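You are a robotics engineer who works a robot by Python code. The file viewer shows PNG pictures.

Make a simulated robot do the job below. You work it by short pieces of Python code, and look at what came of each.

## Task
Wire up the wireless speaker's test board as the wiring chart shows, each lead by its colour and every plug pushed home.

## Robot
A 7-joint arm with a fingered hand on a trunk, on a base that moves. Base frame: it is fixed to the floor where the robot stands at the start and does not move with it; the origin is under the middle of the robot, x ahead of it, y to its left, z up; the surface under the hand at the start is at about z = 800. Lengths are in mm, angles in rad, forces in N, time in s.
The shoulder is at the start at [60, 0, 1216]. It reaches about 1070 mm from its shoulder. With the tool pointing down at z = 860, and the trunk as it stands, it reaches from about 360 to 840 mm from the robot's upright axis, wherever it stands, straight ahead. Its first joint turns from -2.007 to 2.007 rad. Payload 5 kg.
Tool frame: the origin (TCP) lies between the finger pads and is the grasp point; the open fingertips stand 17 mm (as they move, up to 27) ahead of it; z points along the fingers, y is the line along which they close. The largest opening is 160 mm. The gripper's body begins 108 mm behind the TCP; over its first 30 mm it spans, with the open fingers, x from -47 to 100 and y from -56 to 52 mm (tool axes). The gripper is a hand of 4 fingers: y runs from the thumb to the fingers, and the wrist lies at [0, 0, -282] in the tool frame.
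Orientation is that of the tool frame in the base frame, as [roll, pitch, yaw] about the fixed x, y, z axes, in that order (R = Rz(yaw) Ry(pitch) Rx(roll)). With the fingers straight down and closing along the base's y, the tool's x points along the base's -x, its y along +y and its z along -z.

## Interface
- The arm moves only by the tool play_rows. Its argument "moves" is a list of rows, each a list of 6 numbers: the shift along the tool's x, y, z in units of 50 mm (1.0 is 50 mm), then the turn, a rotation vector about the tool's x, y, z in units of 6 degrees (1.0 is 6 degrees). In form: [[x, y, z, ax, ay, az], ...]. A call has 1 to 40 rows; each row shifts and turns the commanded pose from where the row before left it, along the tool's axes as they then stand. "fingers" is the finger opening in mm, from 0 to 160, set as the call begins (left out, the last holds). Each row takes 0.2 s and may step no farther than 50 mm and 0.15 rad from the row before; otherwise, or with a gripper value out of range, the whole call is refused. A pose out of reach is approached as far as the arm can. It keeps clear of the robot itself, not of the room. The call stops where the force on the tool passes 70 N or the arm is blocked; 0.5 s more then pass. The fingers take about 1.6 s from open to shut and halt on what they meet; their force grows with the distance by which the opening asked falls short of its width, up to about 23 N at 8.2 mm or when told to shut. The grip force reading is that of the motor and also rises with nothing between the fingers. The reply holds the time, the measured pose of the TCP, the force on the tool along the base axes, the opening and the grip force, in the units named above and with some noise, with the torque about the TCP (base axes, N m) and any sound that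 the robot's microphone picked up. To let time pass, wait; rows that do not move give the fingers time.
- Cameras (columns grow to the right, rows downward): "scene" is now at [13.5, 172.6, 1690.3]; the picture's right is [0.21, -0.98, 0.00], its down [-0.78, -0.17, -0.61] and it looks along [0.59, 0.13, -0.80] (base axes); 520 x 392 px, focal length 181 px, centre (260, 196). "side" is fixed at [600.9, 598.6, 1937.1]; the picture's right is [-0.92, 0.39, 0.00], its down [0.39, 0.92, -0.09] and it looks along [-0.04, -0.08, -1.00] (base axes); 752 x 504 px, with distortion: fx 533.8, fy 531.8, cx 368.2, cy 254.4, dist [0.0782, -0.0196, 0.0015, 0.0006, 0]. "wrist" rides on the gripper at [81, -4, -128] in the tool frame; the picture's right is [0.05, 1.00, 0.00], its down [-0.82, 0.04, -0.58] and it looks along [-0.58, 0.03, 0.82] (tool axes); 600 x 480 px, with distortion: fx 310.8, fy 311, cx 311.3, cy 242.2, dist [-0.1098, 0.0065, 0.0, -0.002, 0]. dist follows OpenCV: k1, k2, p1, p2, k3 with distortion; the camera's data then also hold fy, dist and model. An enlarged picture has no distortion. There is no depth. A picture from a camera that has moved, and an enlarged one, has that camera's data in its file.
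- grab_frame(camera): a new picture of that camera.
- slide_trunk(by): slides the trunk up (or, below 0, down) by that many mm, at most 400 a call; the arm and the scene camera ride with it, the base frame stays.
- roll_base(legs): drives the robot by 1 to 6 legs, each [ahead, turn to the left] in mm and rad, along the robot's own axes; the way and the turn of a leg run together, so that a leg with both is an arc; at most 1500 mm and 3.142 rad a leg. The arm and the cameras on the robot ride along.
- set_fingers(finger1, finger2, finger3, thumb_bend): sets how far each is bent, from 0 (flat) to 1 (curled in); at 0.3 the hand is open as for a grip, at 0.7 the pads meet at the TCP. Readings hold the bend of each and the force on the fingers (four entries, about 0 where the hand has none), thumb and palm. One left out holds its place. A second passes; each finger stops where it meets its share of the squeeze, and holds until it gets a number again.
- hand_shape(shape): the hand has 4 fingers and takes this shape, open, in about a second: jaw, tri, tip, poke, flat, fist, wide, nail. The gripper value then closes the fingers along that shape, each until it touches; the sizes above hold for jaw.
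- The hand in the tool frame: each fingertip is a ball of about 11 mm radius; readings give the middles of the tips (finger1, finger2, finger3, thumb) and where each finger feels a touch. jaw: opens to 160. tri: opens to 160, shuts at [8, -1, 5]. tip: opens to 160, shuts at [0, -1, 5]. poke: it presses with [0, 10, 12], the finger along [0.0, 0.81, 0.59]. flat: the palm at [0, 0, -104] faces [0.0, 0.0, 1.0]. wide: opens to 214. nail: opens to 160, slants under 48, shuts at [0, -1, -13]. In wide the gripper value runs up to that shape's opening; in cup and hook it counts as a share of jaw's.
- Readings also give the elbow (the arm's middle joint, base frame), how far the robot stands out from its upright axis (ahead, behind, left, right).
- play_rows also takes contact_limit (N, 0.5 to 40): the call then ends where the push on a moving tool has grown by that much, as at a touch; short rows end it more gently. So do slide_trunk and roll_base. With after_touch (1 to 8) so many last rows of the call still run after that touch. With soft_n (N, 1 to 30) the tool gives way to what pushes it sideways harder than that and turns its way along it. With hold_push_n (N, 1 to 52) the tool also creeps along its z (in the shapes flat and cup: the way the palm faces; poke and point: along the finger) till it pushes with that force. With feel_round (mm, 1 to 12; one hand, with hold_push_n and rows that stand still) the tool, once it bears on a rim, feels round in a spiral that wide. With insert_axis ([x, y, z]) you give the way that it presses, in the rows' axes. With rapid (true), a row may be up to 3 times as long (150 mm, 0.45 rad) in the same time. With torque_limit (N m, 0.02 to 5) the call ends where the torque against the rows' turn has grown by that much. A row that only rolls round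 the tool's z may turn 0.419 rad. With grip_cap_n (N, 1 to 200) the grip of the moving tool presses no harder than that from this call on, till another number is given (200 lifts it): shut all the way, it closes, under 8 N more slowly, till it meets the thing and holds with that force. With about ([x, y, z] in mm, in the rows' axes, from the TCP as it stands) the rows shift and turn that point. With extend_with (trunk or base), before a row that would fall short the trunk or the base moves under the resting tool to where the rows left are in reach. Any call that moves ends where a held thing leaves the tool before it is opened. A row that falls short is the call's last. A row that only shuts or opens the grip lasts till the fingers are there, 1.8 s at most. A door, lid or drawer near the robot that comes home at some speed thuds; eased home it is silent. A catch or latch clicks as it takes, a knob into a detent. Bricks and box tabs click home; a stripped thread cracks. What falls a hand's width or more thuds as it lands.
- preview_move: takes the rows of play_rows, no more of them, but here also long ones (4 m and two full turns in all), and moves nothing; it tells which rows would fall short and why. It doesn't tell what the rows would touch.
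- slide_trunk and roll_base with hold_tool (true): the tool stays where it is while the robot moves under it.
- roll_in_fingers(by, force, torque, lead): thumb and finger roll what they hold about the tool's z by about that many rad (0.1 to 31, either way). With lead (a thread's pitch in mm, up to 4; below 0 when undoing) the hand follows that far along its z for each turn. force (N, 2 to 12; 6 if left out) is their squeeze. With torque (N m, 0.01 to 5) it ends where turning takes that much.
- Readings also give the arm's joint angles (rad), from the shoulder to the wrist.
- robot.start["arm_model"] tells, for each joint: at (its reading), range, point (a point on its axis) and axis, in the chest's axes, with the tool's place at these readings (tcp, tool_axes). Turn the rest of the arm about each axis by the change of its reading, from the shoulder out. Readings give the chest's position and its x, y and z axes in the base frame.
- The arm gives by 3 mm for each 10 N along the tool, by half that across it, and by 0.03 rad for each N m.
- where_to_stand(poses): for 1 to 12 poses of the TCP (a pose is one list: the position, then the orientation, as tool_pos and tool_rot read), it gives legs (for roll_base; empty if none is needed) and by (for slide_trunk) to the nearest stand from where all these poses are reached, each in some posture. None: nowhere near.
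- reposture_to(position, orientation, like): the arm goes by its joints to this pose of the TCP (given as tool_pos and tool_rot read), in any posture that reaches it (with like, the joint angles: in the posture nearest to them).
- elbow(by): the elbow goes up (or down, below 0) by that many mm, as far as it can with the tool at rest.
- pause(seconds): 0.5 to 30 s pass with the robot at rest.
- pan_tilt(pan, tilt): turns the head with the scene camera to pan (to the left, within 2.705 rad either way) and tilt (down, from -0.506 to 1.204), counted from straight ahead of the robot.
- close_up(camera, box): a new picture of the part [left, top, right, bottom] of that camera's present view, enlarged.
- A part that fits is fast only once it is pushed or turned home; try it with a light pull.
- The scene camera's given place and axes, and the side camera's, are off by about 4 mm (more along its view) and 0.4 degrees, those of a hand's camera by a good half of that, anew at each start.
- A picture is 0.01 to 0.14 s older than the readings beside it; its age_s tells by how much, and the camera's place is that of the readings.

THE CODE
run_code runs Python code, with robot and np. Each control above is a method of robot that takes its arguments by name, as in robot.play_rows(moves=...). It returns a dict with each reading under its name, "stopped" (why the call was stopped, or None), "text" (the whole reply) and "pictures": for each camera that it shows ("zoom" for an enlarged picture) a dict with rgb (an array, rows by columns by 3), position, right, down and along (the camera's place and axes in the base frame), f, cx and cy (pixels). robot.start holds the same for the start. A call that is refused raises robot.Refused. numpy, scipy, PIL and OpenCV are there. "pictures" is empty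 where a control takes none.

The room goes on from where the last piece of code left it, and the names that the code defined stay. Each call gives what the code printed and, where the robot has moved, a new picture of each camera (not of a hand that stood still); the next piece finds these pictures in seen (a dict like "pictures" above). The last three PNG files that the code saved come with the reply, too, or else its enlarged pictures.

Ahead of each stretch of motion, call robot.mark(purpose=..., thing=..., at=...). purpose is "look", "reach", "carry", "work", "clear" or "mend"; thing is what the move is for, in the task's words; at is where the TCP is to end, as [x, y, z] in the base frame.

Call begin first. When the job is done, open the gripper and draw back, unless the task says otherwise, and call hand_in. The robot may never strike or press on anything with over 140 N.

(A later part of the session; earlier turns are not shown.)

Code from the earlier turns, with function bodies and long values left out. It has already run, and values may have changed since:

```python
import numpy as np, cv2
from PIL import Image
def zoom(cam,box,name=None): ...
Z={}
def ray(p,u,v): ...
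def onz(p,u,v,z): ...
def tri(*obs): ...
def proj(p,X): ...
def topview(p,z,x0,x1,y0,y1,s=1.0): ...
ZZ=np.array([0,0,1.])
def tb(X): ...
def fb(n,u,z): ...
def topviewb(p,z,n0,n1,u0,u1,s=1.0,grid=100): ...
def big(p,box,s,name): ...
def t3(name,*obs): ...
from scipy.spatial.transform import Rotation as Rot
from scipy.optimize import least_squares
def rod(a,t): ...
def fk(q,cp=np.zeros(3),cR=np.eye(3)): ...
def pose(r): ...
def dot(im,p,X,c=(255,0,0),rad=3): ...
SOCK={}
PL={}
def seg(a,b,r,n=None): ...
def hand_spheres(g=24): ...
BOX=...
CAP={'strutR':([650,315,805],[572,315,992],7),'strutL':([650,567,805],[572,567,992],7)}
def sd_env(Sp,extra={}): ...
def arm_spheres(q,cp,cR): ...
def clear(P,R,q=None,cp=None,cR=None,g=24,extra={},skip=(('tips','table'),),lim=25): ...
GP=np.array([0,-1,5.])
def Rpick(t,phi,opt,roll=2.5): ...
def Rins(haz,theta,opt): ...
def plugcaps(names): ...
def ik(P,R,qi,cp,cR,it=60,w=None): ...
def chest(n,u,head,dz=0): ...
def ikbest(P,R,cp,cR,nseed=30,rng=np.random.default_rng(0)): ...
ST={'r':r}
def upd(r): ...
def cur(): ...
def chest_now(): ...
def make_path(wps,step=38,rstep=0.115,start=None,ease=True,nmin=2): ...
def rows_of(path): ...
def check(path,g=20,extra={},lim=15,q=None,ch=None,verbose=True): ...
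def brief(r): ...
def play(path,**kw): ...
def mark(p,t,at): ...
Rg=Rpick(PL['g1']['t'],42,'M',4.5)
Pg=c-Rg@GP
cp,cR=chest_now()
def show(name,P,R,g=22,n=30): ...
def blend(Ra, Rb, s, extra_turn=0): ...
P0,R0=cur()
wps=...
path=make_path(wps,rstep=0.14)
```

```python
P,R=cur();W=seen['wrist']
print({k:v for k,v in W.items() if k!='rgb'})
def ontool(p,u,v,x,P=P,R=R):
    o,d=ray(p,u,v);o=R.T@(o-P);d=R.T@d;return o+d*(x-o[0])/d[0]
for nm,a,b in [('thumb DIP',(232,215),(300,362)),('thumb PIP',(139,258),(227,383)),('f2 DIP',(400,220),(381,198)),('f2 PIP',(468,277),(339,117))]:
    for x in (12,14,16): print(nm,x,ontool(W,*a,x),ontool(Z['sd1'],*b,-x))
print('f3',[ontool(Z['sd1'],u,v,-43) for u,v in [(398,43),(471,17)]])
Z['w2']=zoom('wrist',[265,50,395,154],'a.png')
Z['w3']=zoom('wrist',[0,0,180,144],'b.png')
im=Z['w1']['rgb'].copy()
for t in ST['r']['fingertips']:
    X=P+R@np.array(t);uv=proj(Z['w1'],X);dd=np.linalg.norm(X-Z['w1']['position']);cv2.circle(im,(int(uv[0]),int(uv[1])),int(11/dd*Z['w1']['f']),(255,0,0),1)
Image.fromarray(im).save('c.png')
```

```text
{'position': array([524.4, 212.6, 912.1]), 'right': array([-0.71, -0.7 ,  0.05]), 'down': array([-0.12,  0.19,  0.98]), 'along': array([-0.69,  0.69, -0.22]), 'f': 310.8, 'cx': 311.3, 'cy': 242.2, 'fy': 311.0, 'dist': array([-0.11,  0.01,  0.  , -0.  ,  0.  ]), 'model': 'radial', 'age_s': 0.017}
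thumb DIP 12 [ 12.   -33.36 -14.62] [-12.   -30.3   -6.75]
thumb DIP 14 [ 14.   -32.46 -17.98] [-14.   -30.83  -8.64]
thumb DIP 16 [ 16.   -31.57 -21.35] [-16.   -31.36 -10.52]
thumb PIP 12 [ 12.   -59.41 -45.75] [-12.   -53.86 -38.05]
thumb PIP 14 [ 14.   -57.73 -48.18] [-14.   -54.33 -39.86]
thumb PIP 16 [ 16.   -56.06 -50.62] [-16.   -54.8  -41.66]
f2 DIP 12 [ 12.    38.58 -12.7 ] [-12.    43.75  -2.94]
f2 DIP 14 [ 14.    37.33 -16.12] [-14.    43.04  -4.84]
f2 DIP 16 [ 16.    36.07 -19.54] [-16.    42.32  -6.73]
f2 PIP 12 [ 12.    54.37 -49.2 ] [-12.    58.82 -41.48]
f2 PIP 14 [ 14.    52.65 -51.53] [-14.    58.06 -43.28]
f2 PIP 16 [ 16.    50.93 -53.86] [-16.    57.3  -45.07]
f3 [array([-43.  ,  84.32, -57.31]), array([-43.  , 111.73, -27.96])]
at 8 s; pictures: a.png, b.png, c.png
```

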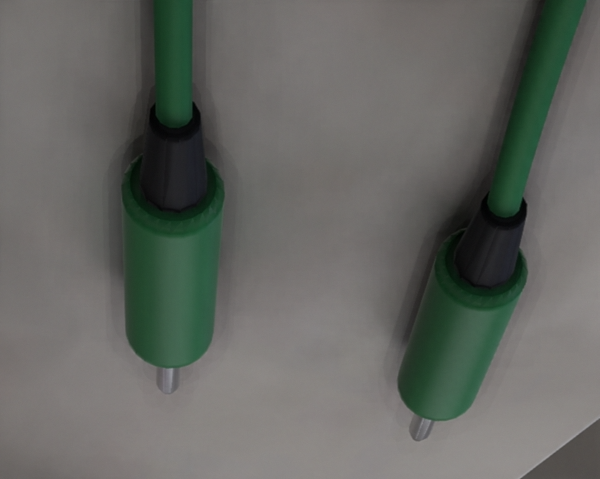

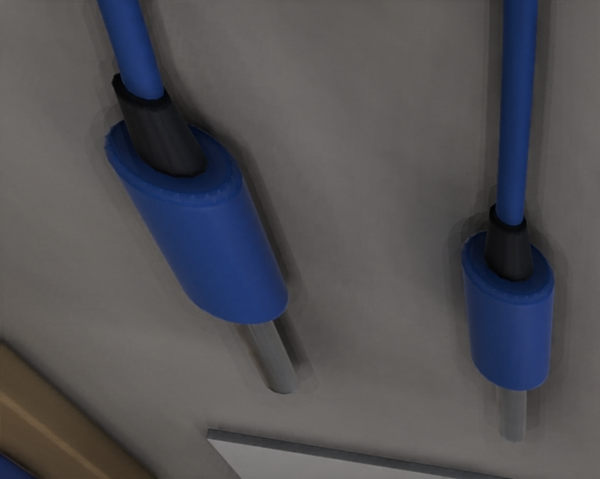

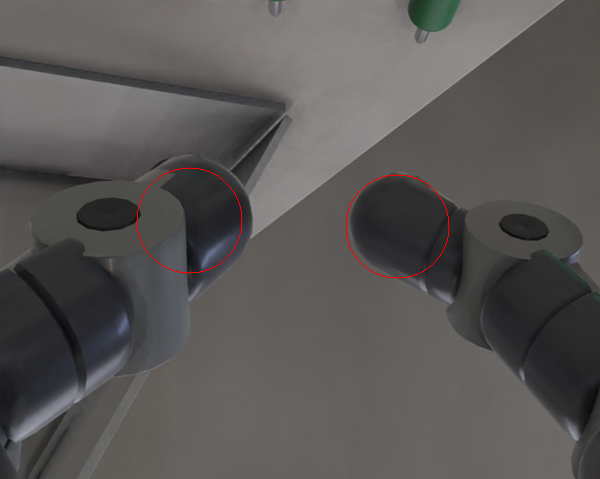

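```python
from scipy.ndimage import map_coordinates, gaussian_filter
DIM=dict(g=dict(r=6.0,L=28.,pr=1.75,pl=14.,rr0=4.0,rr1=2.8,rl=10.),b=dict(r=8.0,L=28.,pr=3.17,pl=31.,rr0=4.0,rr1=2.8,rl=10.),k=dict(r=5.5,L=28.,pr=2.75,pl=10.,rr0=3.7,rr1=2.6,rl=10.))
DIM['r']=DIM['b']
def projv(p,X):
    X=np.atleast_2d(X)-p['position'];c=np.stack([X@p['right'],X@p['down'],X@p['along']],1)
    return np.stack([p['cx']+p['f']*c[:,0]/c[:,2],p['cy']+p['f']*c[:,1]/c[:,2]],1)
def basis(a):
    e1=np.cross(a,[0.3,0.5,0.81]);e1/=np.linalg.norm(e1);return e1,np.cross(a,e1)
def prof(D,s):
    h=D['L']/2
    return np.where(s>h+D['pl'],-1,np.where(s>h+D['pl']-D['pr'],np.sqrt(np.maximum(D['pr']**2-(s-h-D['pl']+D['pr'])**2,0)),np.where(s>h,D['pr'],np.where(s>=-h,D['r'],np.where(s>=-h-D['rl'],D['rr0']+(D['rr1']-D['rr0'])*(-h-s)/D['rl'],-1)))))
def contour(p,c,a,D,occ=()):
    o=np.array(p['position']);h=D['L']/2;v=o-c;w=v-(v@a)*a;dw=np.linalg.norm(w);w/=dw;b=np.cross(a,w);L=[]
    def side(s0,s1,r0,r1,n,key):
        for s in np.linspace(s0,s1,n):
            rr=r0+(r1-r0)*(s-s0)/(s1-s0);k=(r1-r0)/(s1-s0);cs=(rr+k*(v@a-s))/dw
            if abs(cs)>=1: continue
            for sg in (1,-1):
                e=cs*w+sg*np.sqrt(1-cs*cs)*b;L.append((s,rr,e,a+k*e,key))
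    side(-h+1.5,h-1.5,D['r'],D['r'],14,'r');side(h+1,h+D['pl']-D['pr'],D['pr'],D['pr'],8,'pr')
    side(-h-D['rl']+.5,-h-.5,D['rr1'],D['rr0'],4,'rr')
    for th in np.linspace(0,2*np.pi,36,endpoint=False):
        e=np.cos(th)*w+np.sin(th)*b;tg=np.cross(a,e)
        for s,sg in ((h,1),(-h,-1)):
            X=c+s*a+D['r']*e;f1=(o-X)@e>0;f2=(o-X)@(sg*a)>0
            if f1!=f2: L.append((s-sg*0.25,D['r']-0.25,e,tg,'r'))
    ct=c+(h+D['pl']-D['pr'])*a;vv=(o-ct)/np.linalg.norm(o-ct);e1=np.cross(vv,b);e1*=np.sign(e1@a)
    for th in np.linspace(-1.2,1.2,7):
        e=np.cos(th)*e1+np.sin(th)*b;L.append((h+D['pl']-D['pr'],D['pr'],e,np.cross(vv,e),'tip'))
    out=[]
    for s,rr,e,tg,key in L:
        X=c+s*a+rr*e;d=o-X;d/=np.linalg.norm(d);Y=X+np.outer(np.arange(1,70,1.0),d)-c
        ss=Y@a;ro=np.linalg.norm(Y-np.outer(ss,a),axis=1)
        if (ro<prof(D,ss)-0.45).any(): continue
        if any(((cc-X)@d>-5) and np.linalg.norm(np.cross(cc-X,d))<r_+0.6 for cc,r_ in occ): continue
        out.append((s,rr,e,tg,key))
    return out
def fitplug(pics,c,a,D,occ=(),prior=None,name=None,wins=(14,8,4,3),free_r=False,shift=None,wts=None):
    c=np.array(c,float);a=np.array(a,float)/np.linalg.norm(a);D=dict(D)
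    labs=[gaussian_filter(cv2.cvtColor(p['rgb'].astype(np.float32)/255,cv2.COLOR_RGB2LAB)*np.array([1,1.5,1.5]),(1,1,0)) for p in pics]
    sh=np.zeros((len(pics),2));shift=shift or [0]*len(pics);wts=wts or [1]*len(pics)
    for win in wins:
        obs=[]
        for j,(p,lab) in enumerate(zip(pics,labs)):
            ppm=p['f']/np.linalg.norm(c-p['position']);wn=max(2.,win*min(1,ppm/8))
            for s,rr,e,tg,key in contour(p,c,a,D,occ):
                X=c+s*a+rr*e;uv,uv2=projv(p,[X,X+0.1*tg])+sh[j];t2=uv2-uv
                if np.linalg.norm(t2)<1e-6: continue
                t2/=np.linalg.norm(t2);nn=np.array([-t2[1],t2[0]]);ks=np.arange(-wn-1,wn+1.01,0.25)
                if not(3<uv[0]<lab.shape[1]-3 and 3<uv[1]<lab.shape[0]-3): continue
                pr=sum(np.stack([map_coordinates(lab[...,ch],(uv+np.outer(ks,nn)+o*t2).T[::-1],order=1,mode='nearest') for ch in range(3)],1) for o in (-1.5,0,1.5))/3
                g=np.linalg.norm(pr[8:]-pr[:-8],axis=1);k2=ks[4:-4];i=np.argmax(g*np.exp(-(k2/wn)**2*0.6))
                if g[i]<2.0: continue
                obs.append((j,s,rr,e,key,uv+k2[i]*nn,nn,min(1,g[i]/8)*(0.4 if key=='rr' else 1)*wts[j]))
        e1,e2=basis(a)
        J=np.array([o[0] for o in obs]);Sx=np.array([o[1] for o in obs]);Rx=np.array([o[2] for o in obs]);E=np.array([o[3] for o in obs]);Kb=np.array([o[4]=='r' for o in obs]);UV=np.array([o[5] for o in obs]);NN=np.array([o[6] for o in obs]);Wt=np.array([o[7] for o in obs])
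        def unpack(x):
            Rm=Rot.from_rotvec((x[3]*e1+x[4]*e2)/30).as_matrix();return c+x[:3],Rm@a,Rm
        def res(x,raw=False):
            cc,aa,Rm=unpack(x);X=cc+np.outer(Sx,aa)+(Rx+Kb*x[5])[:,None]*(E@Rm.T);out=np.zeros(len(obs));s2=x[6:].reshape(-1,2)
            for j,p in enumerate(pics):
                m=J==j
                if m.any(): out[m]=((projv(p,X[m])+s2[j]-UV[m])*NN[m]).sum(1)
            if raw: return out
            out=out*Wt;out=np.sign(out)*np.sqrt(np.log1p(out**2))
            ex=[x[5]*(0.01 if free_r else 100)]+[s2[j,i]*(1/shift[j] if shift[j] else 100) for j in range(len(pics)) for i in (0,1)]
            return np.r_[out,ex,prior(cc,aa) if prior else []]
        so=least_squares(res,np.r_[np.zeros(6),sh.ravel()]);x=so.x;rw=res(x,True)
        c,a,_=unpack(x);D['r']+=x[5];sh=x[6:].reshape(-1,2)
    if name:
        ims=[]
        for j,p in enumerate(pics):
            im=(255*(p['rgb']/255.)**0.7).astype(np.uint8).copy()
            for s,rr,e,tg,key in contour(p,c,a,D,occ):
                uv=projv(p,c+s*a+rr*e)[0]+sh[j];cv2.circle(im,(int(round(uv[0]*16)),int(round(uv[1]*16))),16,(255,255,0),-1,cv2.LINE_AA,4)
            ims.append(im)
        hh=max(i.shape[0] for i in ims);Image.fromarray(np.hstack([np.pad(i,((0,hh-i.shape[0]),(0,0),(0,0))) for i in ims])).save(name)
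    print('fit c',tb(c),'a',np.round(tb(a),3).tolist(),'r %.2f'%D['r'],'n',len(obs),'med res %.2f'%np.median(np.abs(rw)),'shift',sh.tolist() if any(shift) else '')
    return c,a
for nm,pts in [('g1',[((174,196),(456,132)),((167,391),(563,178))]),('g2',[((481,270),(537,52)),((420,439),(642,96))])]:
    for a_,b_ in pts: t3(nm,(Z['w2'],*a_),(Z['bg'],*b_))
for k in ('g1','g2'):
    c0=PL[k]['c'];uv=proj(Z['w2'],c0);print(uv)
    fitplug([Z['bg']],c0,PL[k]['t'],DIM['g'],prior=lambda c,a:[(c[2]-808.5)*10,a[2]*300],free_r=True,name='a.png' if k=='g1' else None,wins=(8,6,6))
fitplug([Z['bg']],PL['b1']['c'],PL['b1']['t'],DIM['b'],prior=lambda c,a:[(c[2]-810)*10,a[2]*300],free_r=True,wins=(8,6,6),name='b.png')
fitplug([Z['rk']],PL['r1']['c'],PL['r1']['t'],DIM['b'],prior=lambda c,a:[(c[2]-810)*10,a[2]*300],free_r=True,wins=(8,6,6))
fitplug([Z['rk']],PL['k1']['c'],PL['k1']['t'],DIM['k'],prior=lambda c,a:[(c[2]-807.5)*10,a[2]*300],free_r=True,wins=(8,6,6),name='c.png')
```

```text
g1 [509.72 137.51 801.99] [0.67, 0.67]
g1 [493.93 177.13 801.47] [1.3, 1.3]
g2 [466.71 136.34 801.49] [0.16, 0.16]
g2 [450.87 175.13 801.96] [0.48, 0.48]
[173.43 322.48]
fit c [505.07 151.45 808.5 ] a [-0.37, 0.929, 0.0] r 5.84 n 80 med res 0.12 shift 
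[450.57 380.37]
fit c [462.92 150.1  808.5 ] a [-0.369, 0.929, 0.0] r 5.82 n 80 med res 0.12 shift 
fit c [625.98 149.96 810.  ] a [0.083, 0.997, 0.0] r 7.35 n 76 med res 0.14 shift 
fit c [808.19 429.31 810.  ] a [0.327, -0.945, 0.0] r 7.34 n 78 med res 0.18 shift 
fit c [742.41 481.1  807.5 ] a [-0.545, -0.838, 0.0] r 5.65 n 74 med res 0.26 shift
at 8 s; pictures: a.png, b.png, c.png
```

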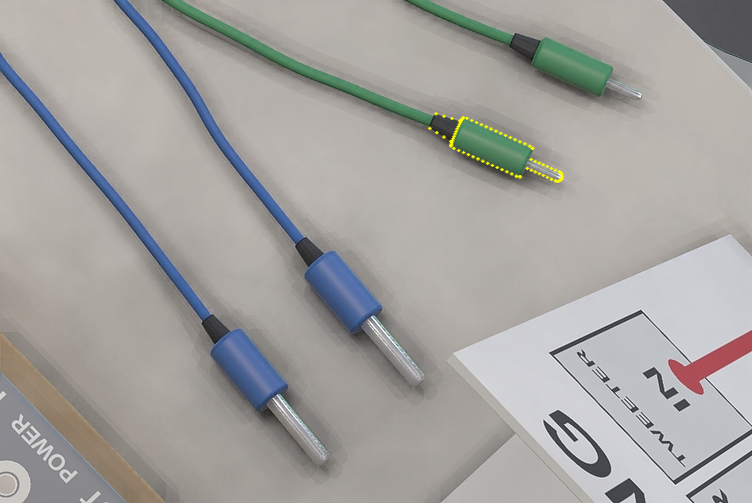

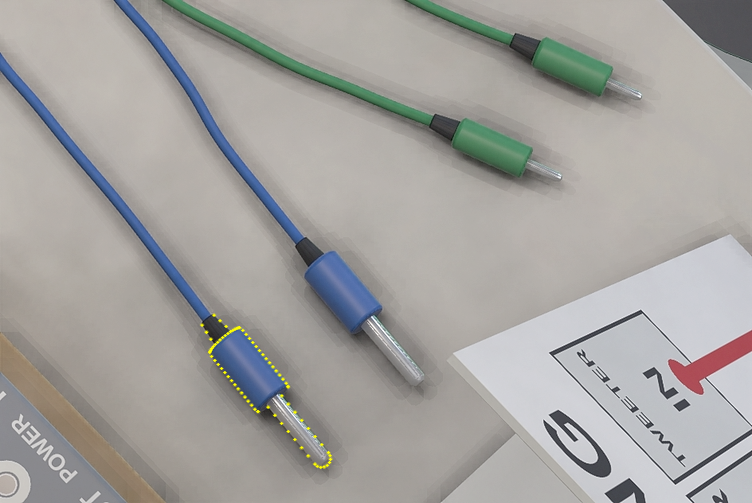

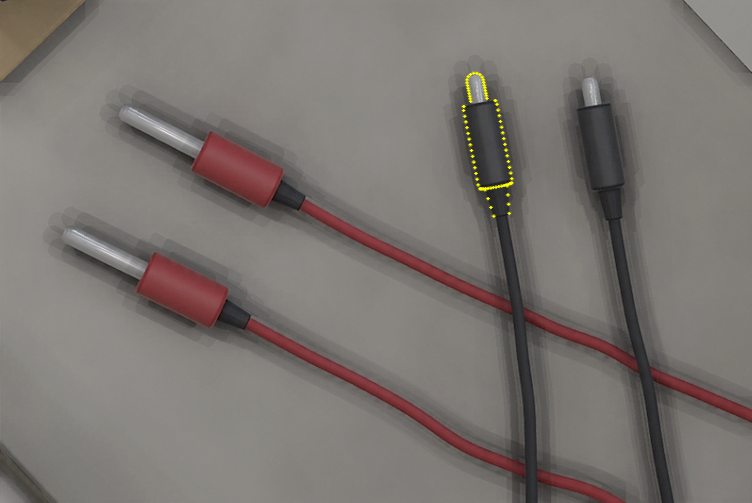

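```python
DIM['g']['r']=5.95;DIM['b']['r']=7.45;DIM['b']['pl']=30.;DIM['k']['r']=5.7;DIM['k']['pl']=9.5
OBS=[]  # (point, camera, picture, uv, sigma in px, hand pose)
H0=pose(robot.start);H1=cur()
def add(pt,cam,p,uv,sig,H=None): OBS.append((pt,cam,{k:v for k,v in p.items() if k!='rgb'},np.array(uv,float),sig,H))
def viewfit(k,p,uv,name=None,z=806):
    c0=onz(p,*uv,z);c,a=fitplug([p],c0,PL[k]['t'],DIM[k[0]],prior=lambda c,a:[np.linalg.norm(c-c0)*0.05,a[2]*100,np.cross(a,PL[k]['t'])[2]*50],name=name,wins=(24,16,8,5,4));return proj(p,c)
for k,uv in dict(g1=(492,147),g2=(573,67),b1=(249,370),b2=(343,292)).items(): add(k,'side',Z['bg'],viewfit(k,Z['bg'],uv),0.5)
for k,uv in dict(g1=(158.5,234.5),g2=(166,281.5),b1=(145,110),b2=(147,154)).items(): add(k,'scene',Z['s_bg'],viewfit(k,Z['s_bg'],uv),0.5)
for k,uv in dict(g1=(289,206),g2=(236,125),b2=(368,336)).items(): add(k,'wrist',Z['w_bg'],viewfit(k,Z['w_bg'],uv,'a.png' if k=='g1' else None),1.0,H0)
for k,uv in dict(g1=(172,266),g2=(459,331)).items(): add(k,'wrist',Z['w2'],viewfit(k,Z['w2'],uv,'b.png' if k=='g1' else None,802),2,H1)
for k,uv in dict(b1=(207,228),b2=(509,316)).items(): add(k,'wrist',Z['w3'],viewfit(k,Z['w3'],uv,'c.png' if k=='b1' else None,804),2,H1)
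for nm,a,b,c in [('LOW',(208.5,138),(297.3,111.5),(275,239)),('HIGH',(284,216),(258,116),(338.3,225)),('POWER',(359.5,294.5),(218.5,120.5),(402.5,211))]:
    add(nm,'side',Z['amp'],a,0.6);add(nm,'scene',Z['s_amp'],b,0.6);add(nm,'wrist',Z['w_b'],c,1.0,H0)
add('plate','side',Z['bat'],(436,66),1.5);add('plate','wrist',Z['w3'],(209,431),5,H1)
```

```text
fit c [500.51 147.96 789.1 ] a [-0.372, 0.928, 0.002] r 5.95 n 80 med res 0.21 shift 
fit c [457.89 146.76 790.12] a [-0.372, 0.928, 0.001] r 5.95 n 80 med res 0.24 shift 
fit c [623.21 146.08 788.92] a [0.084, 0.996, 0.002] r 7.45 n 78 med res 0.22 shift 
fit c [578.67 149.77 793.  ] a [0.07, 0.998, 0.003] r 7.45 n 78 med res 0.02 shift 
fit c [523.13 147.31 791.44] a [-0.372, 0.928, 0.001] r 5.95 n 78 med res 0.02 shift 
fit c [480.29 145.96 791.43] a [-0.373, 0.928, 0.002] r 5.95 n 78 med res 0.03 shift 
fit c [651.62 145.96 784.26] a [0.093, 0.996, -0.002] r 7.45 n 80 med res 0.23 shift 
fit c [605.67 148.9  784.76] a [0.088, 0.996, -0.002] r 7.45 n 80 med res 0.25 shift 
fit c [511.   142.21 793.89] a [-0.365, 0.931, 0.005] r 5.95 n 90 med res 0.12 shift 
fit c [467.77 140.95 794.06] a [-0.364, 0.931, 0.005] r 5.95 n 90 med res 0.03 shift 
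fit c [586.96 145.81 799.12] a [0.077, 0.997, -0.0] r 7.45 n 75 med res 0.02 shift 
fit c [507.31 146.41 804.32] a [-0.361, 0.933, -0.01] r 5.96 n 78 med res 0.30 shift 
fit c [465.58 144.31 805.02] a [-0.367, 0.93, -0.014] r 5.96 n 78 med res 0.29 shift 
fit c [629.14 144.66 805.23] a [0.086, 0.996, 0.0] r 7.46 n 82 med res 0.23 shift 
fit c [584.4  147.57 805.51] a [0.077, 0.997, -0.005] r 7.46 n 81 med res 0.24 shift
at 8 s; pictures: a.png, b.png, c.png
```

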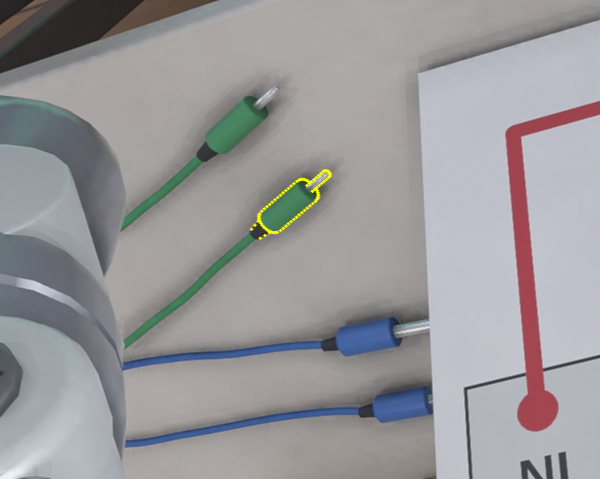

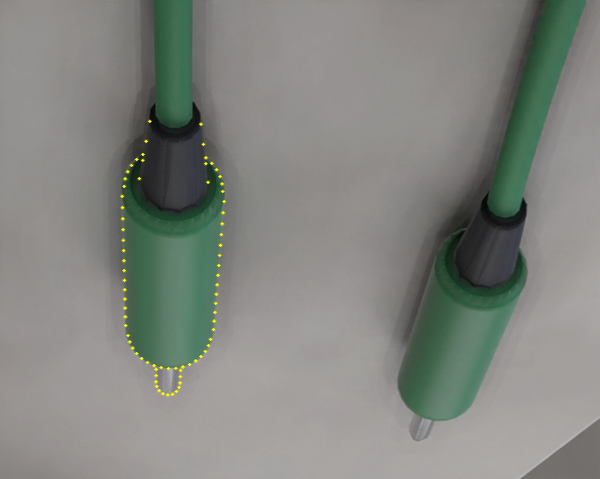

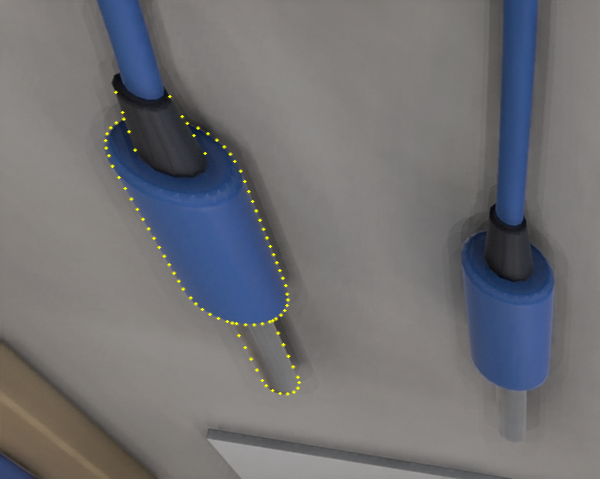

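```python
CAL={'side':np.zeros(6),'scene':np.zeros(6),'wrist':np.zeros(6)}
def fixcam(p,cam,x=None):
    x=CAL[cam] if x is None else x
    A=np.stack([p['right'],p['down'],p['along']],1);uu,_,vt=np.linalg.svd(A);A=uu@vt
    q=dict(p);q['position']=np.array(p['position'])+A@x[:3];A=A@Rot.from_rotvec(x[3:]/1000).as_matrix()
    q['right'],q['down'],q['along']=A.T;return q
KNOWN={}
P,R=cur();tp=ST['r']['fingertips']
KNOWN['f2tip']=P+R@np.array([0,20.2,5.9]);KNOWN['thtip']=P+R@np.array([0,-22.2,4.0])
add('f2tip','wrist',Z['w1'],(402.5,224.5),2.5);add('thtip','wrist',Z['w1'],(193,215),3.5)
add('f2tip','side',Z['sd1'],(366.5,262),2.0)
DEP=[('g1',fb(507.31,146.41,804.32),Z['w2']['position']),('g2',fb(465.58,144.31,805.02),Z['w2']['position']),('b2',fb(584.4,147.57,805.51),Z['w2']['position']),('b1',fb(629.14,144.66,805.23),Z['w2']['position'])]
def bundle(extra=None):
    names=sorted({o[0] for o in OBS}-set(KNOWN));X0=[tri(*[(o[2],*o[3]) for o in OBS if o[0]==n])[0] for n in names]
    def un(x): return {c:x[6*i:6*i+6] for i,c in enumerate(CAL)},{**KNOWN,**dict(zip(names,x[19:].reshape(-1,3)))},x[18]
    def res(x):
        cal,X,zt=un(x);out=[]
        for pt,cam,p,uv,sig,H in OBS: out+=list((proj(fixcam(p,cam,cal[cam]),X[pt])-uv)/sig)
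        for c in cal: out+=list(cal[c]/(np.array([3,3,6,5,5,5]) if c!='wrist' else np.array([1.7,1.7,3,3,3,3])))
        for k in ('g1','g2','b1','b2'): out.append((X[k][2]-zt-DIM[k[0]]['r'])/0.2)
        out+=[(X['LOW'][2]-X['HIGH'][2])/0.1,(X['LOW'][2]-X['POWER'][2])/0.1]
        cw=fixcam(Z['w2'],'wrist',cal['wrist'])['position']
        for k,Xf,o in DEP: out.append((np.linalg.norm(X[k]-cw)-np.linalg.norm(Xf-o))/3)
        if extra: out+=extra(cal,X,zt)
        return np.array(out)
    so=least_squares(res,np.r_[np.zeros(18),800,np.ravel(X0)],loss='soft_l1');cal,X,zt=un(so.x)
    print('rms',np.sqrt((so.fun**2).mean()),'table',zt)
    for c in cal: print(c,cal[c]);CAL[c]=cal[c].copy()
    for n in names: print(n,tb(X[n]))
    return X,zt
XB,ZT=bundle()
```

```text
rms 0.4580899243315696 table 799.5901449670346
side [-2.12 -0.62 -1.26 -0.4  -3.45 -0.05]
scene [ 0.29  1.75 -5.92 -3.48  1.7  -2.43]
wrist [-0.73  0.3  -0.21 -3.53 -0.28 -3.82]
HIGH [724.51  88.14 853.79]
LOW [724.63  51.97 853.79]
POWER [724.49 124.25 853.79]
b1 [629.77 144.77 806.98]
b2 [585.21 147.74 807.  ]
g1 [508.55 146.35 805.59]
g2 [466.33 144.99 805.59]
plate [661.52 227.85 800.14]
at 8 s; pictures: none, as the robot has not moved
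```

```python
def cz(cam,box,name=None): return fixcam(zoom(cam,box,name),cam)
for k,(p,u,v,z) in dict(LOW=(Z['amp'],208.5,138,853.8),HIGH=(Z['amp'],284,216,853.8),POWER=(Z['amp'],359.5,294.5,853.8),INPUT=(Z['amp'],435.5,373,853.8),REC=(Z['bat'],295.5,176.5,843.5),BAT=(Z['bat'],448,330.5,850),WOOF=(Z['spk'],465,353.5,869.5),TWEET=(Z['spk'],268,152.5,858)).items():
    SOCK[k]=onz(fixcam(p,'side'),u,v,z);print(k,tb(SOCK[k]))
off=np.array([4,-4.6,0])
for k in BOX:
    if k not in('wall','wallL'): BOX[k]=(list(np.array(BOX[k][0])+off),list(np.array(BOX[k][1])+off))
BOX['table'][1][2]=799.6;BOX['cbase'][1][2]=803;BOX['wall']=([942,-2000,0],[1100,2000,2500])
for k in CAP: CAP[k]=(np.array(CAP[k][0])+off,np.array(CAP[k][1])+off,7)
CH0=np.array([470,226,801.])
RAD=dict(g=6,b=7.5,r=7.5,k=5.7)
for k in PL:
    if k in XB: PL[k]['c']=XB[k]
    else:
        c=onz(fixcam(Z['rk'],'side'),*proj(Z['rk'],PL[k]['c']),ZT+RAD[k[0]]);PL[k]['c']=c
PL['g1']['t']=fb(-0.367,0.930,0);PL['g2']['t']=fb(-0.369,0.929,0)
def hand_spheres(g=24):
    H={};y=g/2+10.3
    H['tips']=[np.r_[0,y,6,11],np.r_[0,-y-2,4,12]]
    def knuckle(c,r): return [np.r_[c[0]+x,c[1]+(r-5)*np.cos(t),c[2]+(r-5)*np.sin(t),5] for x in(-9,0,9) for t in np.arange(8)*np.pi/4]
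    H['pinch']=seg([0,y+6,1],[0,y+19,-10],11)+seg([0,y+19,-10],[0,y+35,-47],12)+seg([0,y+35,-47],[0,36,-104],13)+seg([0,-y-6,-2],[0,-y-12,-13],12)+seg([0,-y-12,-13],[0,-y-37,-44],13)+seg([0,-y-37,-44],[0,-40,-104],15)+knuckle([0,y+19,-10],11)+knuckle([0,-y-12,-13],12)
    H['f1']=[np.r_[30,124.2,-15,11]]+seg([30,112,-29],[30,36,-104],13.5)
    H['f3']=[np.r_[-30,124.2,-15,11]]+seg([-30,112,-29],[-30,36,-104],13.5)
    H['palm']=[np.r_[x,yy,z,20] for x in (-30,0,30) for yy in (-37,-12,12,37) for z in (-124,-147)]+[np.r_[-55,0,-125,15]]
    H['cam']=[np.r_[84,yy,-124,17] for yy in (-14,6)]+seg([80,-4,-135],[45,-4,-165],12)
    H['flange']=seg([0,0,-170],[0,0,-215],42)
    return H
def grasp_pose(k,phi,opt,roll,back=6,g=20,lift=0):
    R=Rpick(PL[k]['t'],phi,opt,roll);c=PL[k]['c']-back*PL[k]['t'];P=c-R@np.array([0,-0.5,5])
    low=min((P+R@s[:3])[2]-s[3] for s in hand_spheres(g)['tips']);P[2]+=ZT-low+lift
    return P,R
Pg,Rg=grasp_pose('g1',42,'M',1.5)
print(tb(Pg),clear(Pg,Rg,g=20,extra=plugcaps(['g2','b1','b2'])))
mark('reach','green lead, first plug',Pg)
path=make_path([(Pg+ZZ*22,Rg),(Pg+ZZ*5,Rg)],step=18)
r=play(path)
Z['w']=cz('wrist',[220,130,400,274],'a.png');Z['sd']=cz('side',[350,100,470,180],'b.png')
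```

```text
LOW [724.61  51.94 853.8 ]
HIGH [724.5   88.15 853.8 ]
POWER [724.5  124.32 853.8 ]
INPUT [724.38 160.45 853.8 ]
REC [724.43 226.9  843.5 ]
BAT [723.69 298.55 850.  ]
WOOF [724.51 -44.52 869.5 ]
TWEET [ 724.84 -143.75  858.  ]
[511.61 137.51 815.15] [(1.4, 'pinch', 'g2'), (3.5, 'tips', 'g2'), (4.3, 'pinch', 'table'), (6.7, 'f1', 'table'), (16.0, 'pinch', 'b2')]
t 9.2 stop None | pos [510.39 137.03 821.2 ] F [0.53 0.55 0.4 ] M [0.0, 0.0, -0.01] gap 19.7 gf 0.1 [0.0, 0.0, 0.1, 0.0, 0.0, 0.1]
  tips [[29.9, 124.4, -14.9], [-0.2, 20.2, 5.9], [-29.6, 124.2, -15.2], [0.3, -22.2, 4.0]] q [-0.414, 1.028, -0.098, 1.747, 0.62, 1.162, 1.663] chest z 1215.9
   ["joints allow a turn about the tool's z of: [2.269, -5.934]"]
  err [-1.22 -0.48  1.05] [-0.12  0.2   0.08]
at 9 s; pictures: scene, wrist, side, a.png, b.png
```

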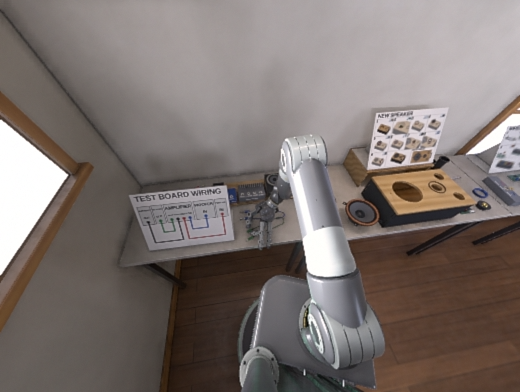

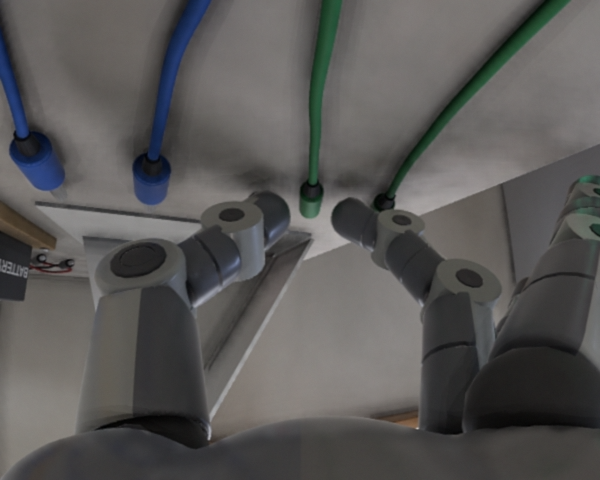

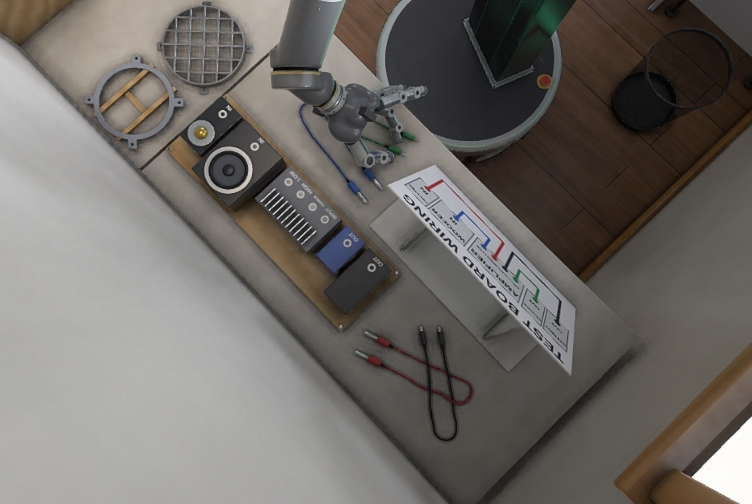

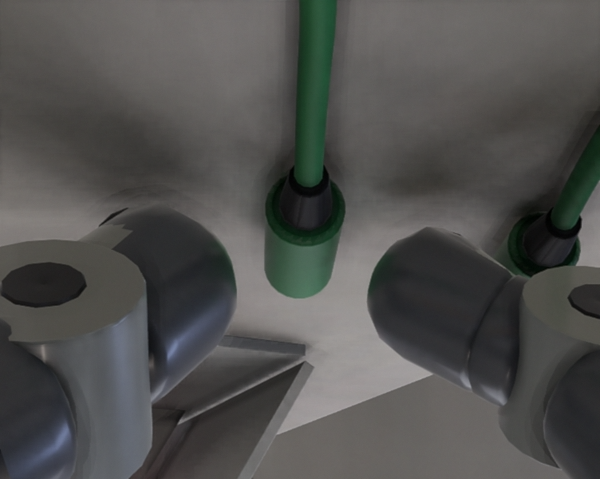

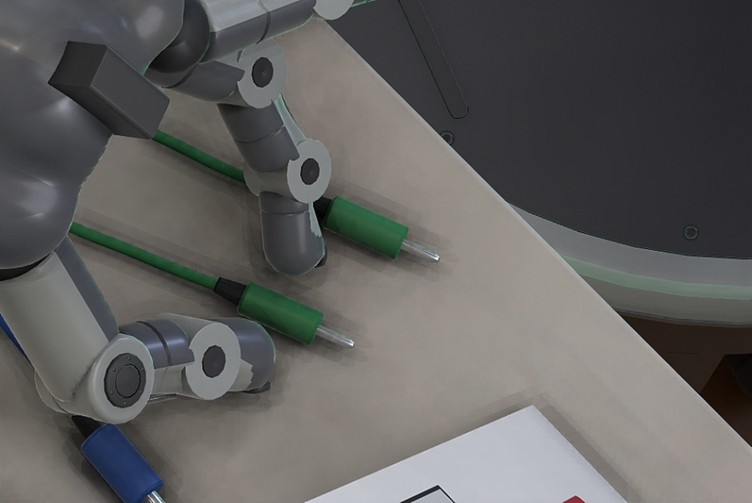

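```python
def shift_rows(d,n,R=None):
    R=cur()[1] if R is None else R
    return [[float(v) for v in np.r_[R.T@np.array(d)/n/50,0,0,0]] for _ in range(n)]
def run(rows,**kw):
    r=upd(robot.play_rows(moves=rows,**kw));brief(r);return r
STILL=[0.,0,0,0,0,0]
P,R=cur();d=Pg-P;d[2]-=2.0
r=run(shift_rows(d,7),contact_limit=2.0)
print(tb(cur()[0]-Pg))
```

```text
t 10.2 stop stopped in row 3: the force on the tool changed by as much as was asked; the commanded pose now lies on the row's line, as far along as the tool got | pos [510.95 136.82 819.  ] F [-0.12 -0.6   1.3 ] M [0.05, -0.01, 0.04] gap 19.8 gf 0.0 [0.0, 0.0, 0.1, 0.1, 1.3, 0.0]
  tips [[29.9, 124.4, -14.9], [-0.2, 20.2, 5.9], [-29.6, 124.2, -15.2], [0.0, -22.0, 3.8]] q [-0.414, 1.031, -0.098, 1.744, 0.621, 1.162, 1.663] chest z 1215.9
   ['touch: [-, -, -, [8.3, -25.2, 18.3]]', "joints allow a turn about the tool's z of: [2.269, -5.934]", "stopped in row 3: the force on the tool changed by as much as was asked; the commanded pose now lies on the row's line, as far along as the tool got"]
[-0.66 -0.69  3.85]
at 10 s; pictures: scene, wrist, side
```

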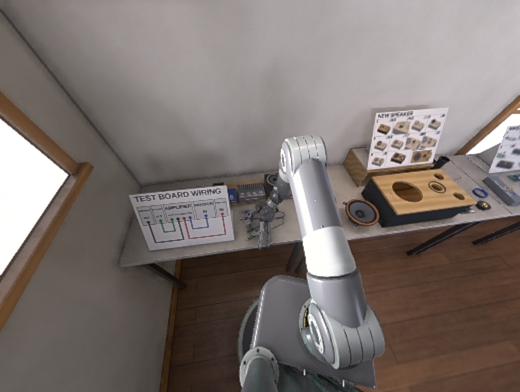

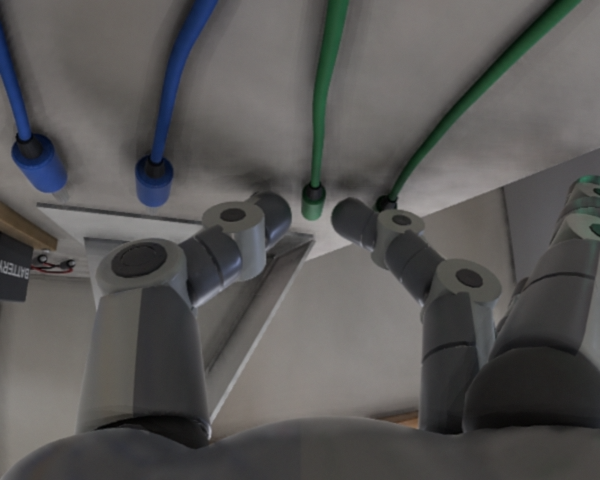

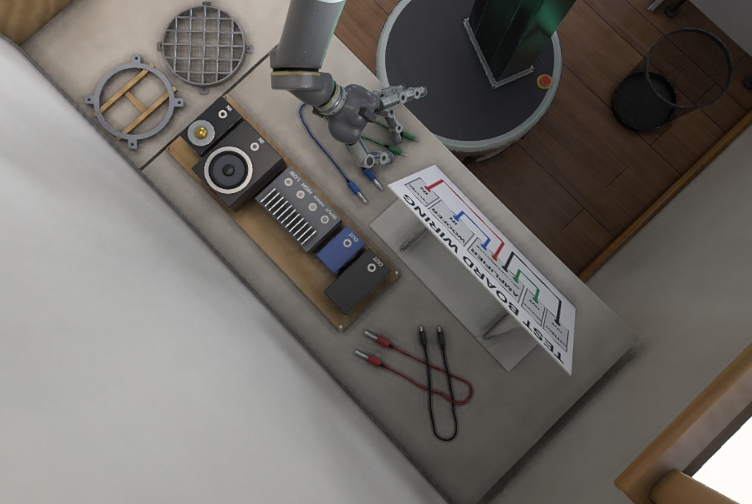

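```python
r=run([STILL]*3,fingers=0,grip_cap_n=8)
Z['w']=cz('wrist',[250,150,375,250],'a.png');Z['sd']=cz('side',[350,100,470,180],'b.png')
```

```text
t 12.3 stop None | pos [512.32 136.2  821.  ] F [-0.48 -0.99  5.8 ] M [-0.24, 0.17, -0.02] gap 0.9 gf 7.7 [2.9, 0.0, 0.0, 0.0, 6.7, 0.1]
  tips [[29.4, 109.9, -2.5], [-0.2, 5.9, 3.8], [-29.6, 105.7, -0.4], [-0.3, -10.1, 2.8]] q [-0.417, 1.03, -0.101, 1.742, 0.614, 1.169, 1.674] chest z 1216.0
   ['mean force: [0.15, -0.02, 2.34]', 'touch: [[37.4, 106.6, 1.5], -, -, [4.3, -3.5, 7.6]]', "joints allow a turn about the tool's z of: [2.269, -5.934]"]
at 12 s; pictures: scene, wrist, side, a.png, b.png
```

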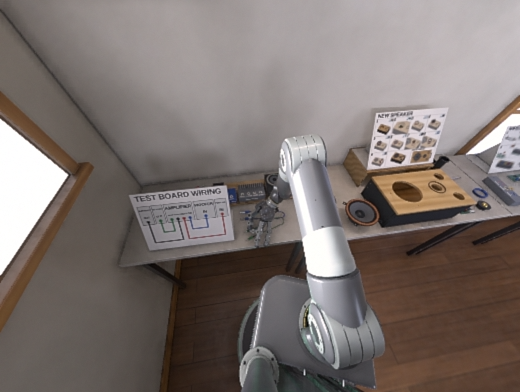

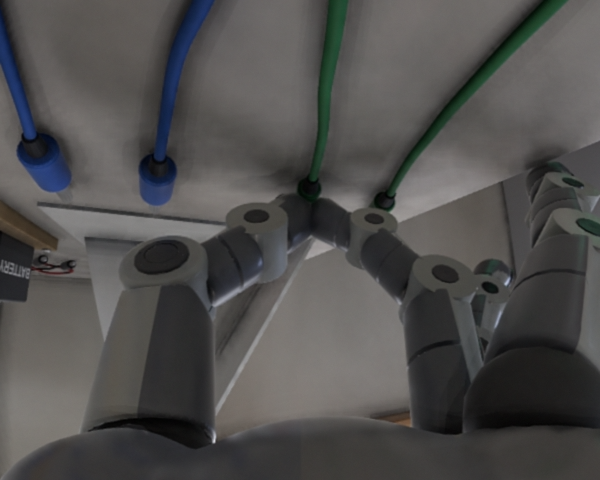

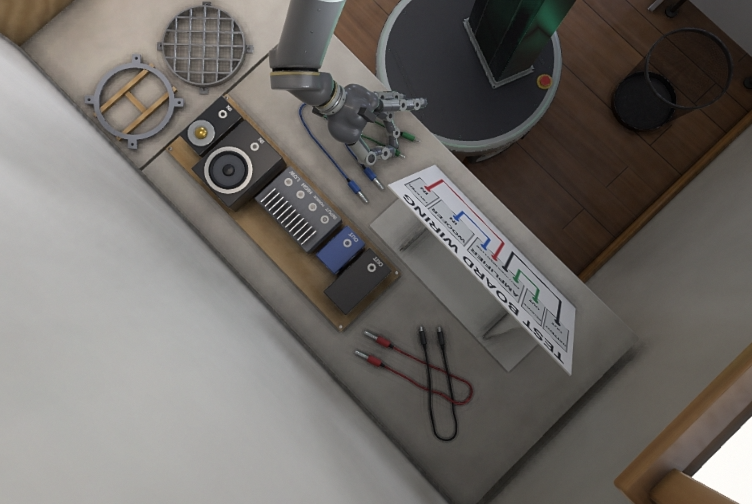

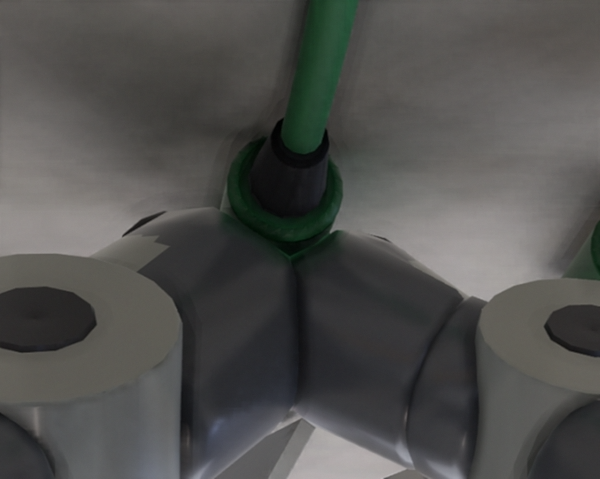

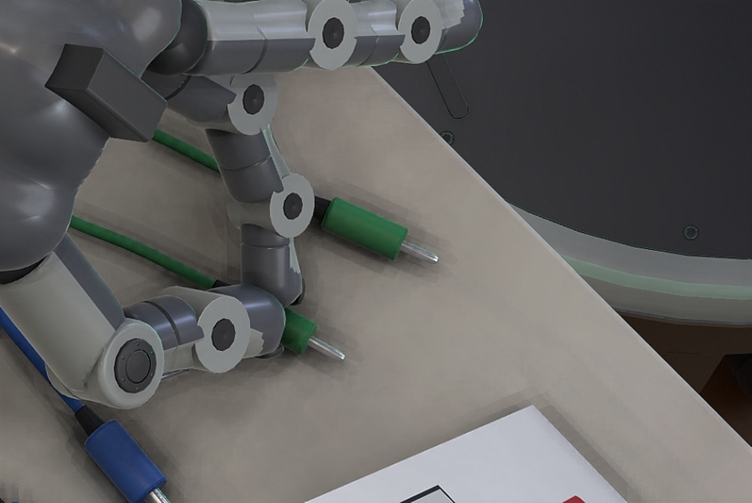

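```python
P,R=cur()
mark('mend','green lead, first plug',P+ZZ*30)
r=run(shift_rows([0,0,30],3),fingers=22)
r=upd(robot.hand_shape(shape='nail'));brief(r)
r=run([STILL]*2,fingers=22)
print(r['bend'])
Z['w']=cz('wrist',[200,140,440,332],'a.png');Z['sd']=cz('side',[350,100,450,167],'b.png');Z['sc']=cz('scene',[225,195,295,248],'c.png')
```

```text
t 13.4 stop None | pos [513.35 136.66 848.7 ] F [-0.42 -0.27 -0.3 ] M [0.04, 0.02, 0.03] gap 22.3 gf 0.1 [0.0, 0.1, 0.0, 0.0, 0.1, 0.0]
  tips [[30.1, 125.1, -14.5], [0.4, 20.6, 5.4], [-30.1, 122.5, -13.5], [0.0, -24.3, 3.8]] q [-0.422, 0.963, -0.11, 1.777, 0.593, 1.192, 1.684] chest z 1215.9
   ["joints allow a turn about the tool's z of: [2.443, -5.934]"]
t 14.3 stop None | pos [513.25 136.7  848.6 ] F [-0.2 -1.1 -0.1] M [-0.01, 0.02, 0.01] gap 159.1 gf 0.0 [0.0, 0.0, 0.0, 0.0, 0.0, 0.0]
  tips [[30.1, 125.1, -14.5], [0.1, 89.0, 6.5], [-30.1, 124.0, -14.3], [0.2, -89.4, 5.1]] q [-0.421, 0.965, -0.108, 1.775, 0.593, 1.194, 1.684] chest z 1215.9
t 17.8 stop None | pos [513.25 136.7  848.6 ] F [-0.46 -0.36  0.7 ] M [-0.01, -0.02, 0.0] gap 22.4 gf 0.0 [0.0, 0.0, 0.0, 0.0, 0.1, 0.0]
  tips [[29.8, 124.1, -14.7], [0.1, 20.6, -11.5], [-30.5, 126.3, -16.3], [0.4, -24.5, -13.8]] q [-0.421, 0.965, -0.108, 1.775, 0.593, 1.192, 1.684] chest z 1215.9
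   ['mean force: [0.02, -0.27, 0.13]', "joints allow a turn about the tool's z of: [2.443, -5.934]"]
[0.02, 0.7, 0.01, 0.55]
at 18 s; pictures: scene, wrist, side, a.png, b.png, c.png
```

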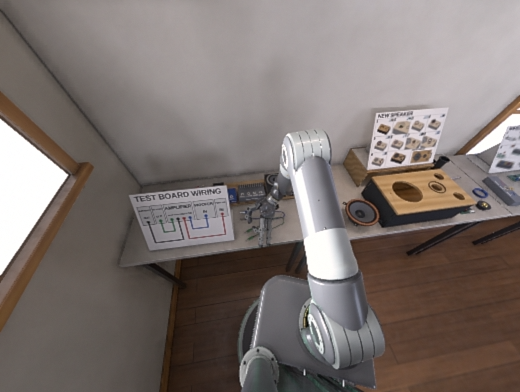

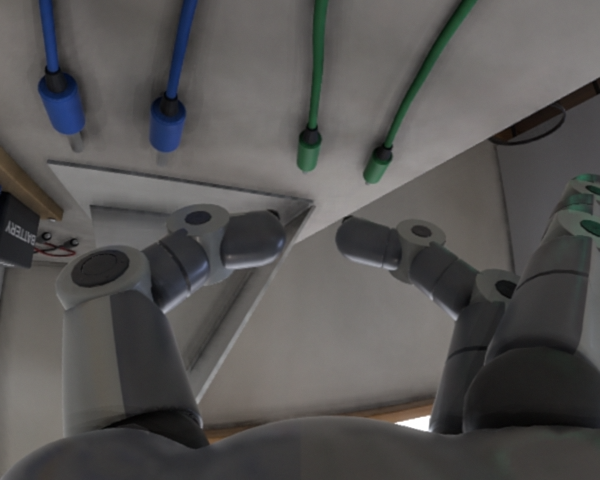

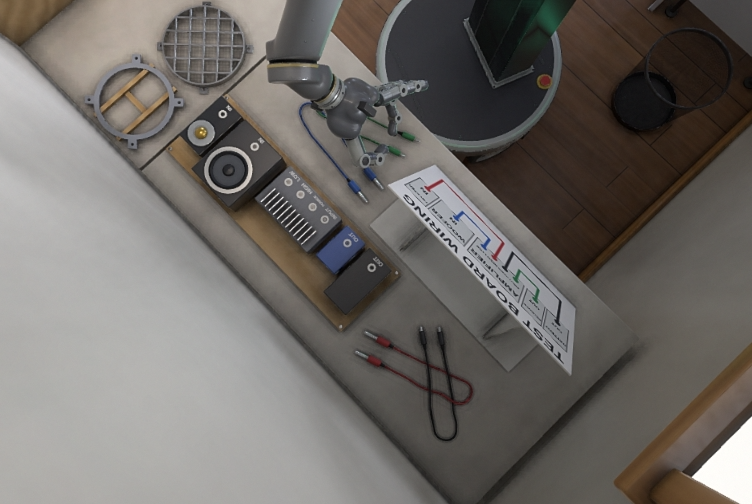

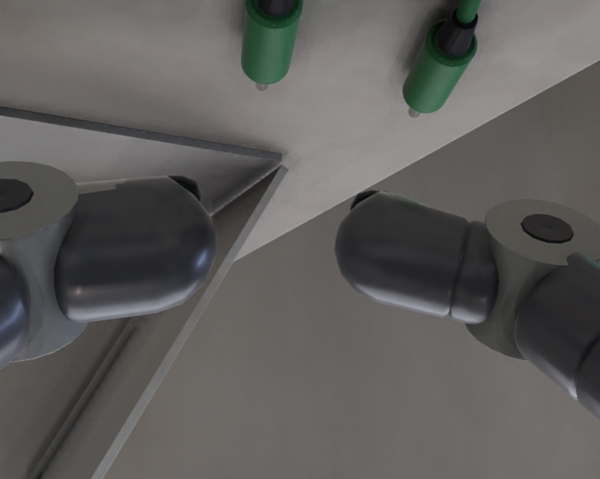

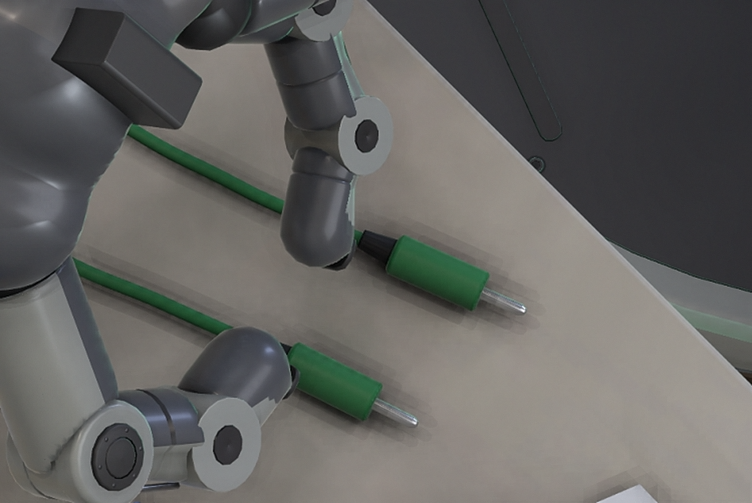

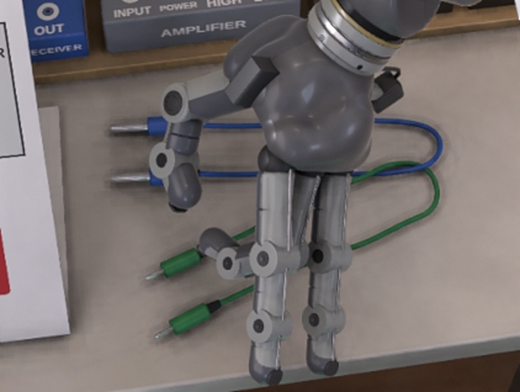

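```python
P,R=cur()
Z['n1']=cz('wrist',[235,190,305,246],'a.png');Z['n2']=cz('wrist',[320,195,390,251],'b.png')
Z['wp']=cz('wrist',[275,100,405,204])
sd=cz('side',[350,100,470,180])
for k in ('g1','g2'):
    c,a=fitplug([Z['wp'],sd],PL[k]['c'],PL[k]['t'],DIM['g'],name='c.png' if k=='g1' else None,wins=(30,20,10,5,3),shift=[0,1.0]);PL[k]['c']=c;PL[k]['t']=a
Wf=fixcam(seen['wrist'],'wrist')
for nm,a,b in [('thumb DIP',(198,218),(229,444)),('thumb PIP',(102,266),(118,455)),('f2 DIP',(421,231),(367,135))]:
    for x in (12,13): print(nm,x,ontool(Wf,*a,x,P,R),ontool(Z['sd'],*b,-x,P,R))
print(ST['r']['fingertips'])
```

```text
fit c [511.07 146.65 804.56] a [-0.325, 0.946, -0.009] r 5.95 n 143 med res 0.25 shift [[-2.361110804770128e-05, -3.6156612028850372e-06], [0.43790080031703654, -0.2886992284636893]]
fit c [466.86 144.96 804.47] a [-0.369, 0.93, -0.009] r 5.96 n 157 med res 0.25 shift [[-4.655911395027142e-05, -1.1343814836954488e-05], [0.7211804365961015, -0.8219811068140436]]
thumb DIP 12 [ 12.   -47.16 -18.83] [-12.   -46.02 -16.99]
thumb DIP 13 [ 13.   -46.52 -20.43] [-13.   -46.33 -17.92]
thumb PIP 12 [ 12.   -70.48 -51.5 ] [-12.   -66.64 -51.61]
thumb PIP 13 [ 13.   -69.5  -52.62] [-13.   -66.92 -52.49]
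f2 DIP 12 [ 12.    45.17 -20.51] [-12.    46.65 -18.68]
f2 DIP 13 [ 13.    44.44 -22.09] [-13.    46.23 -19.61]
[[29.8, 124.1, -14.7], [0.1, 20.6, -11.5], [-30.5, 126.3, -16.3], [0.4, -24.5, -13.8]]
at 18 s; pictures: a.png, b.png, c.png
```

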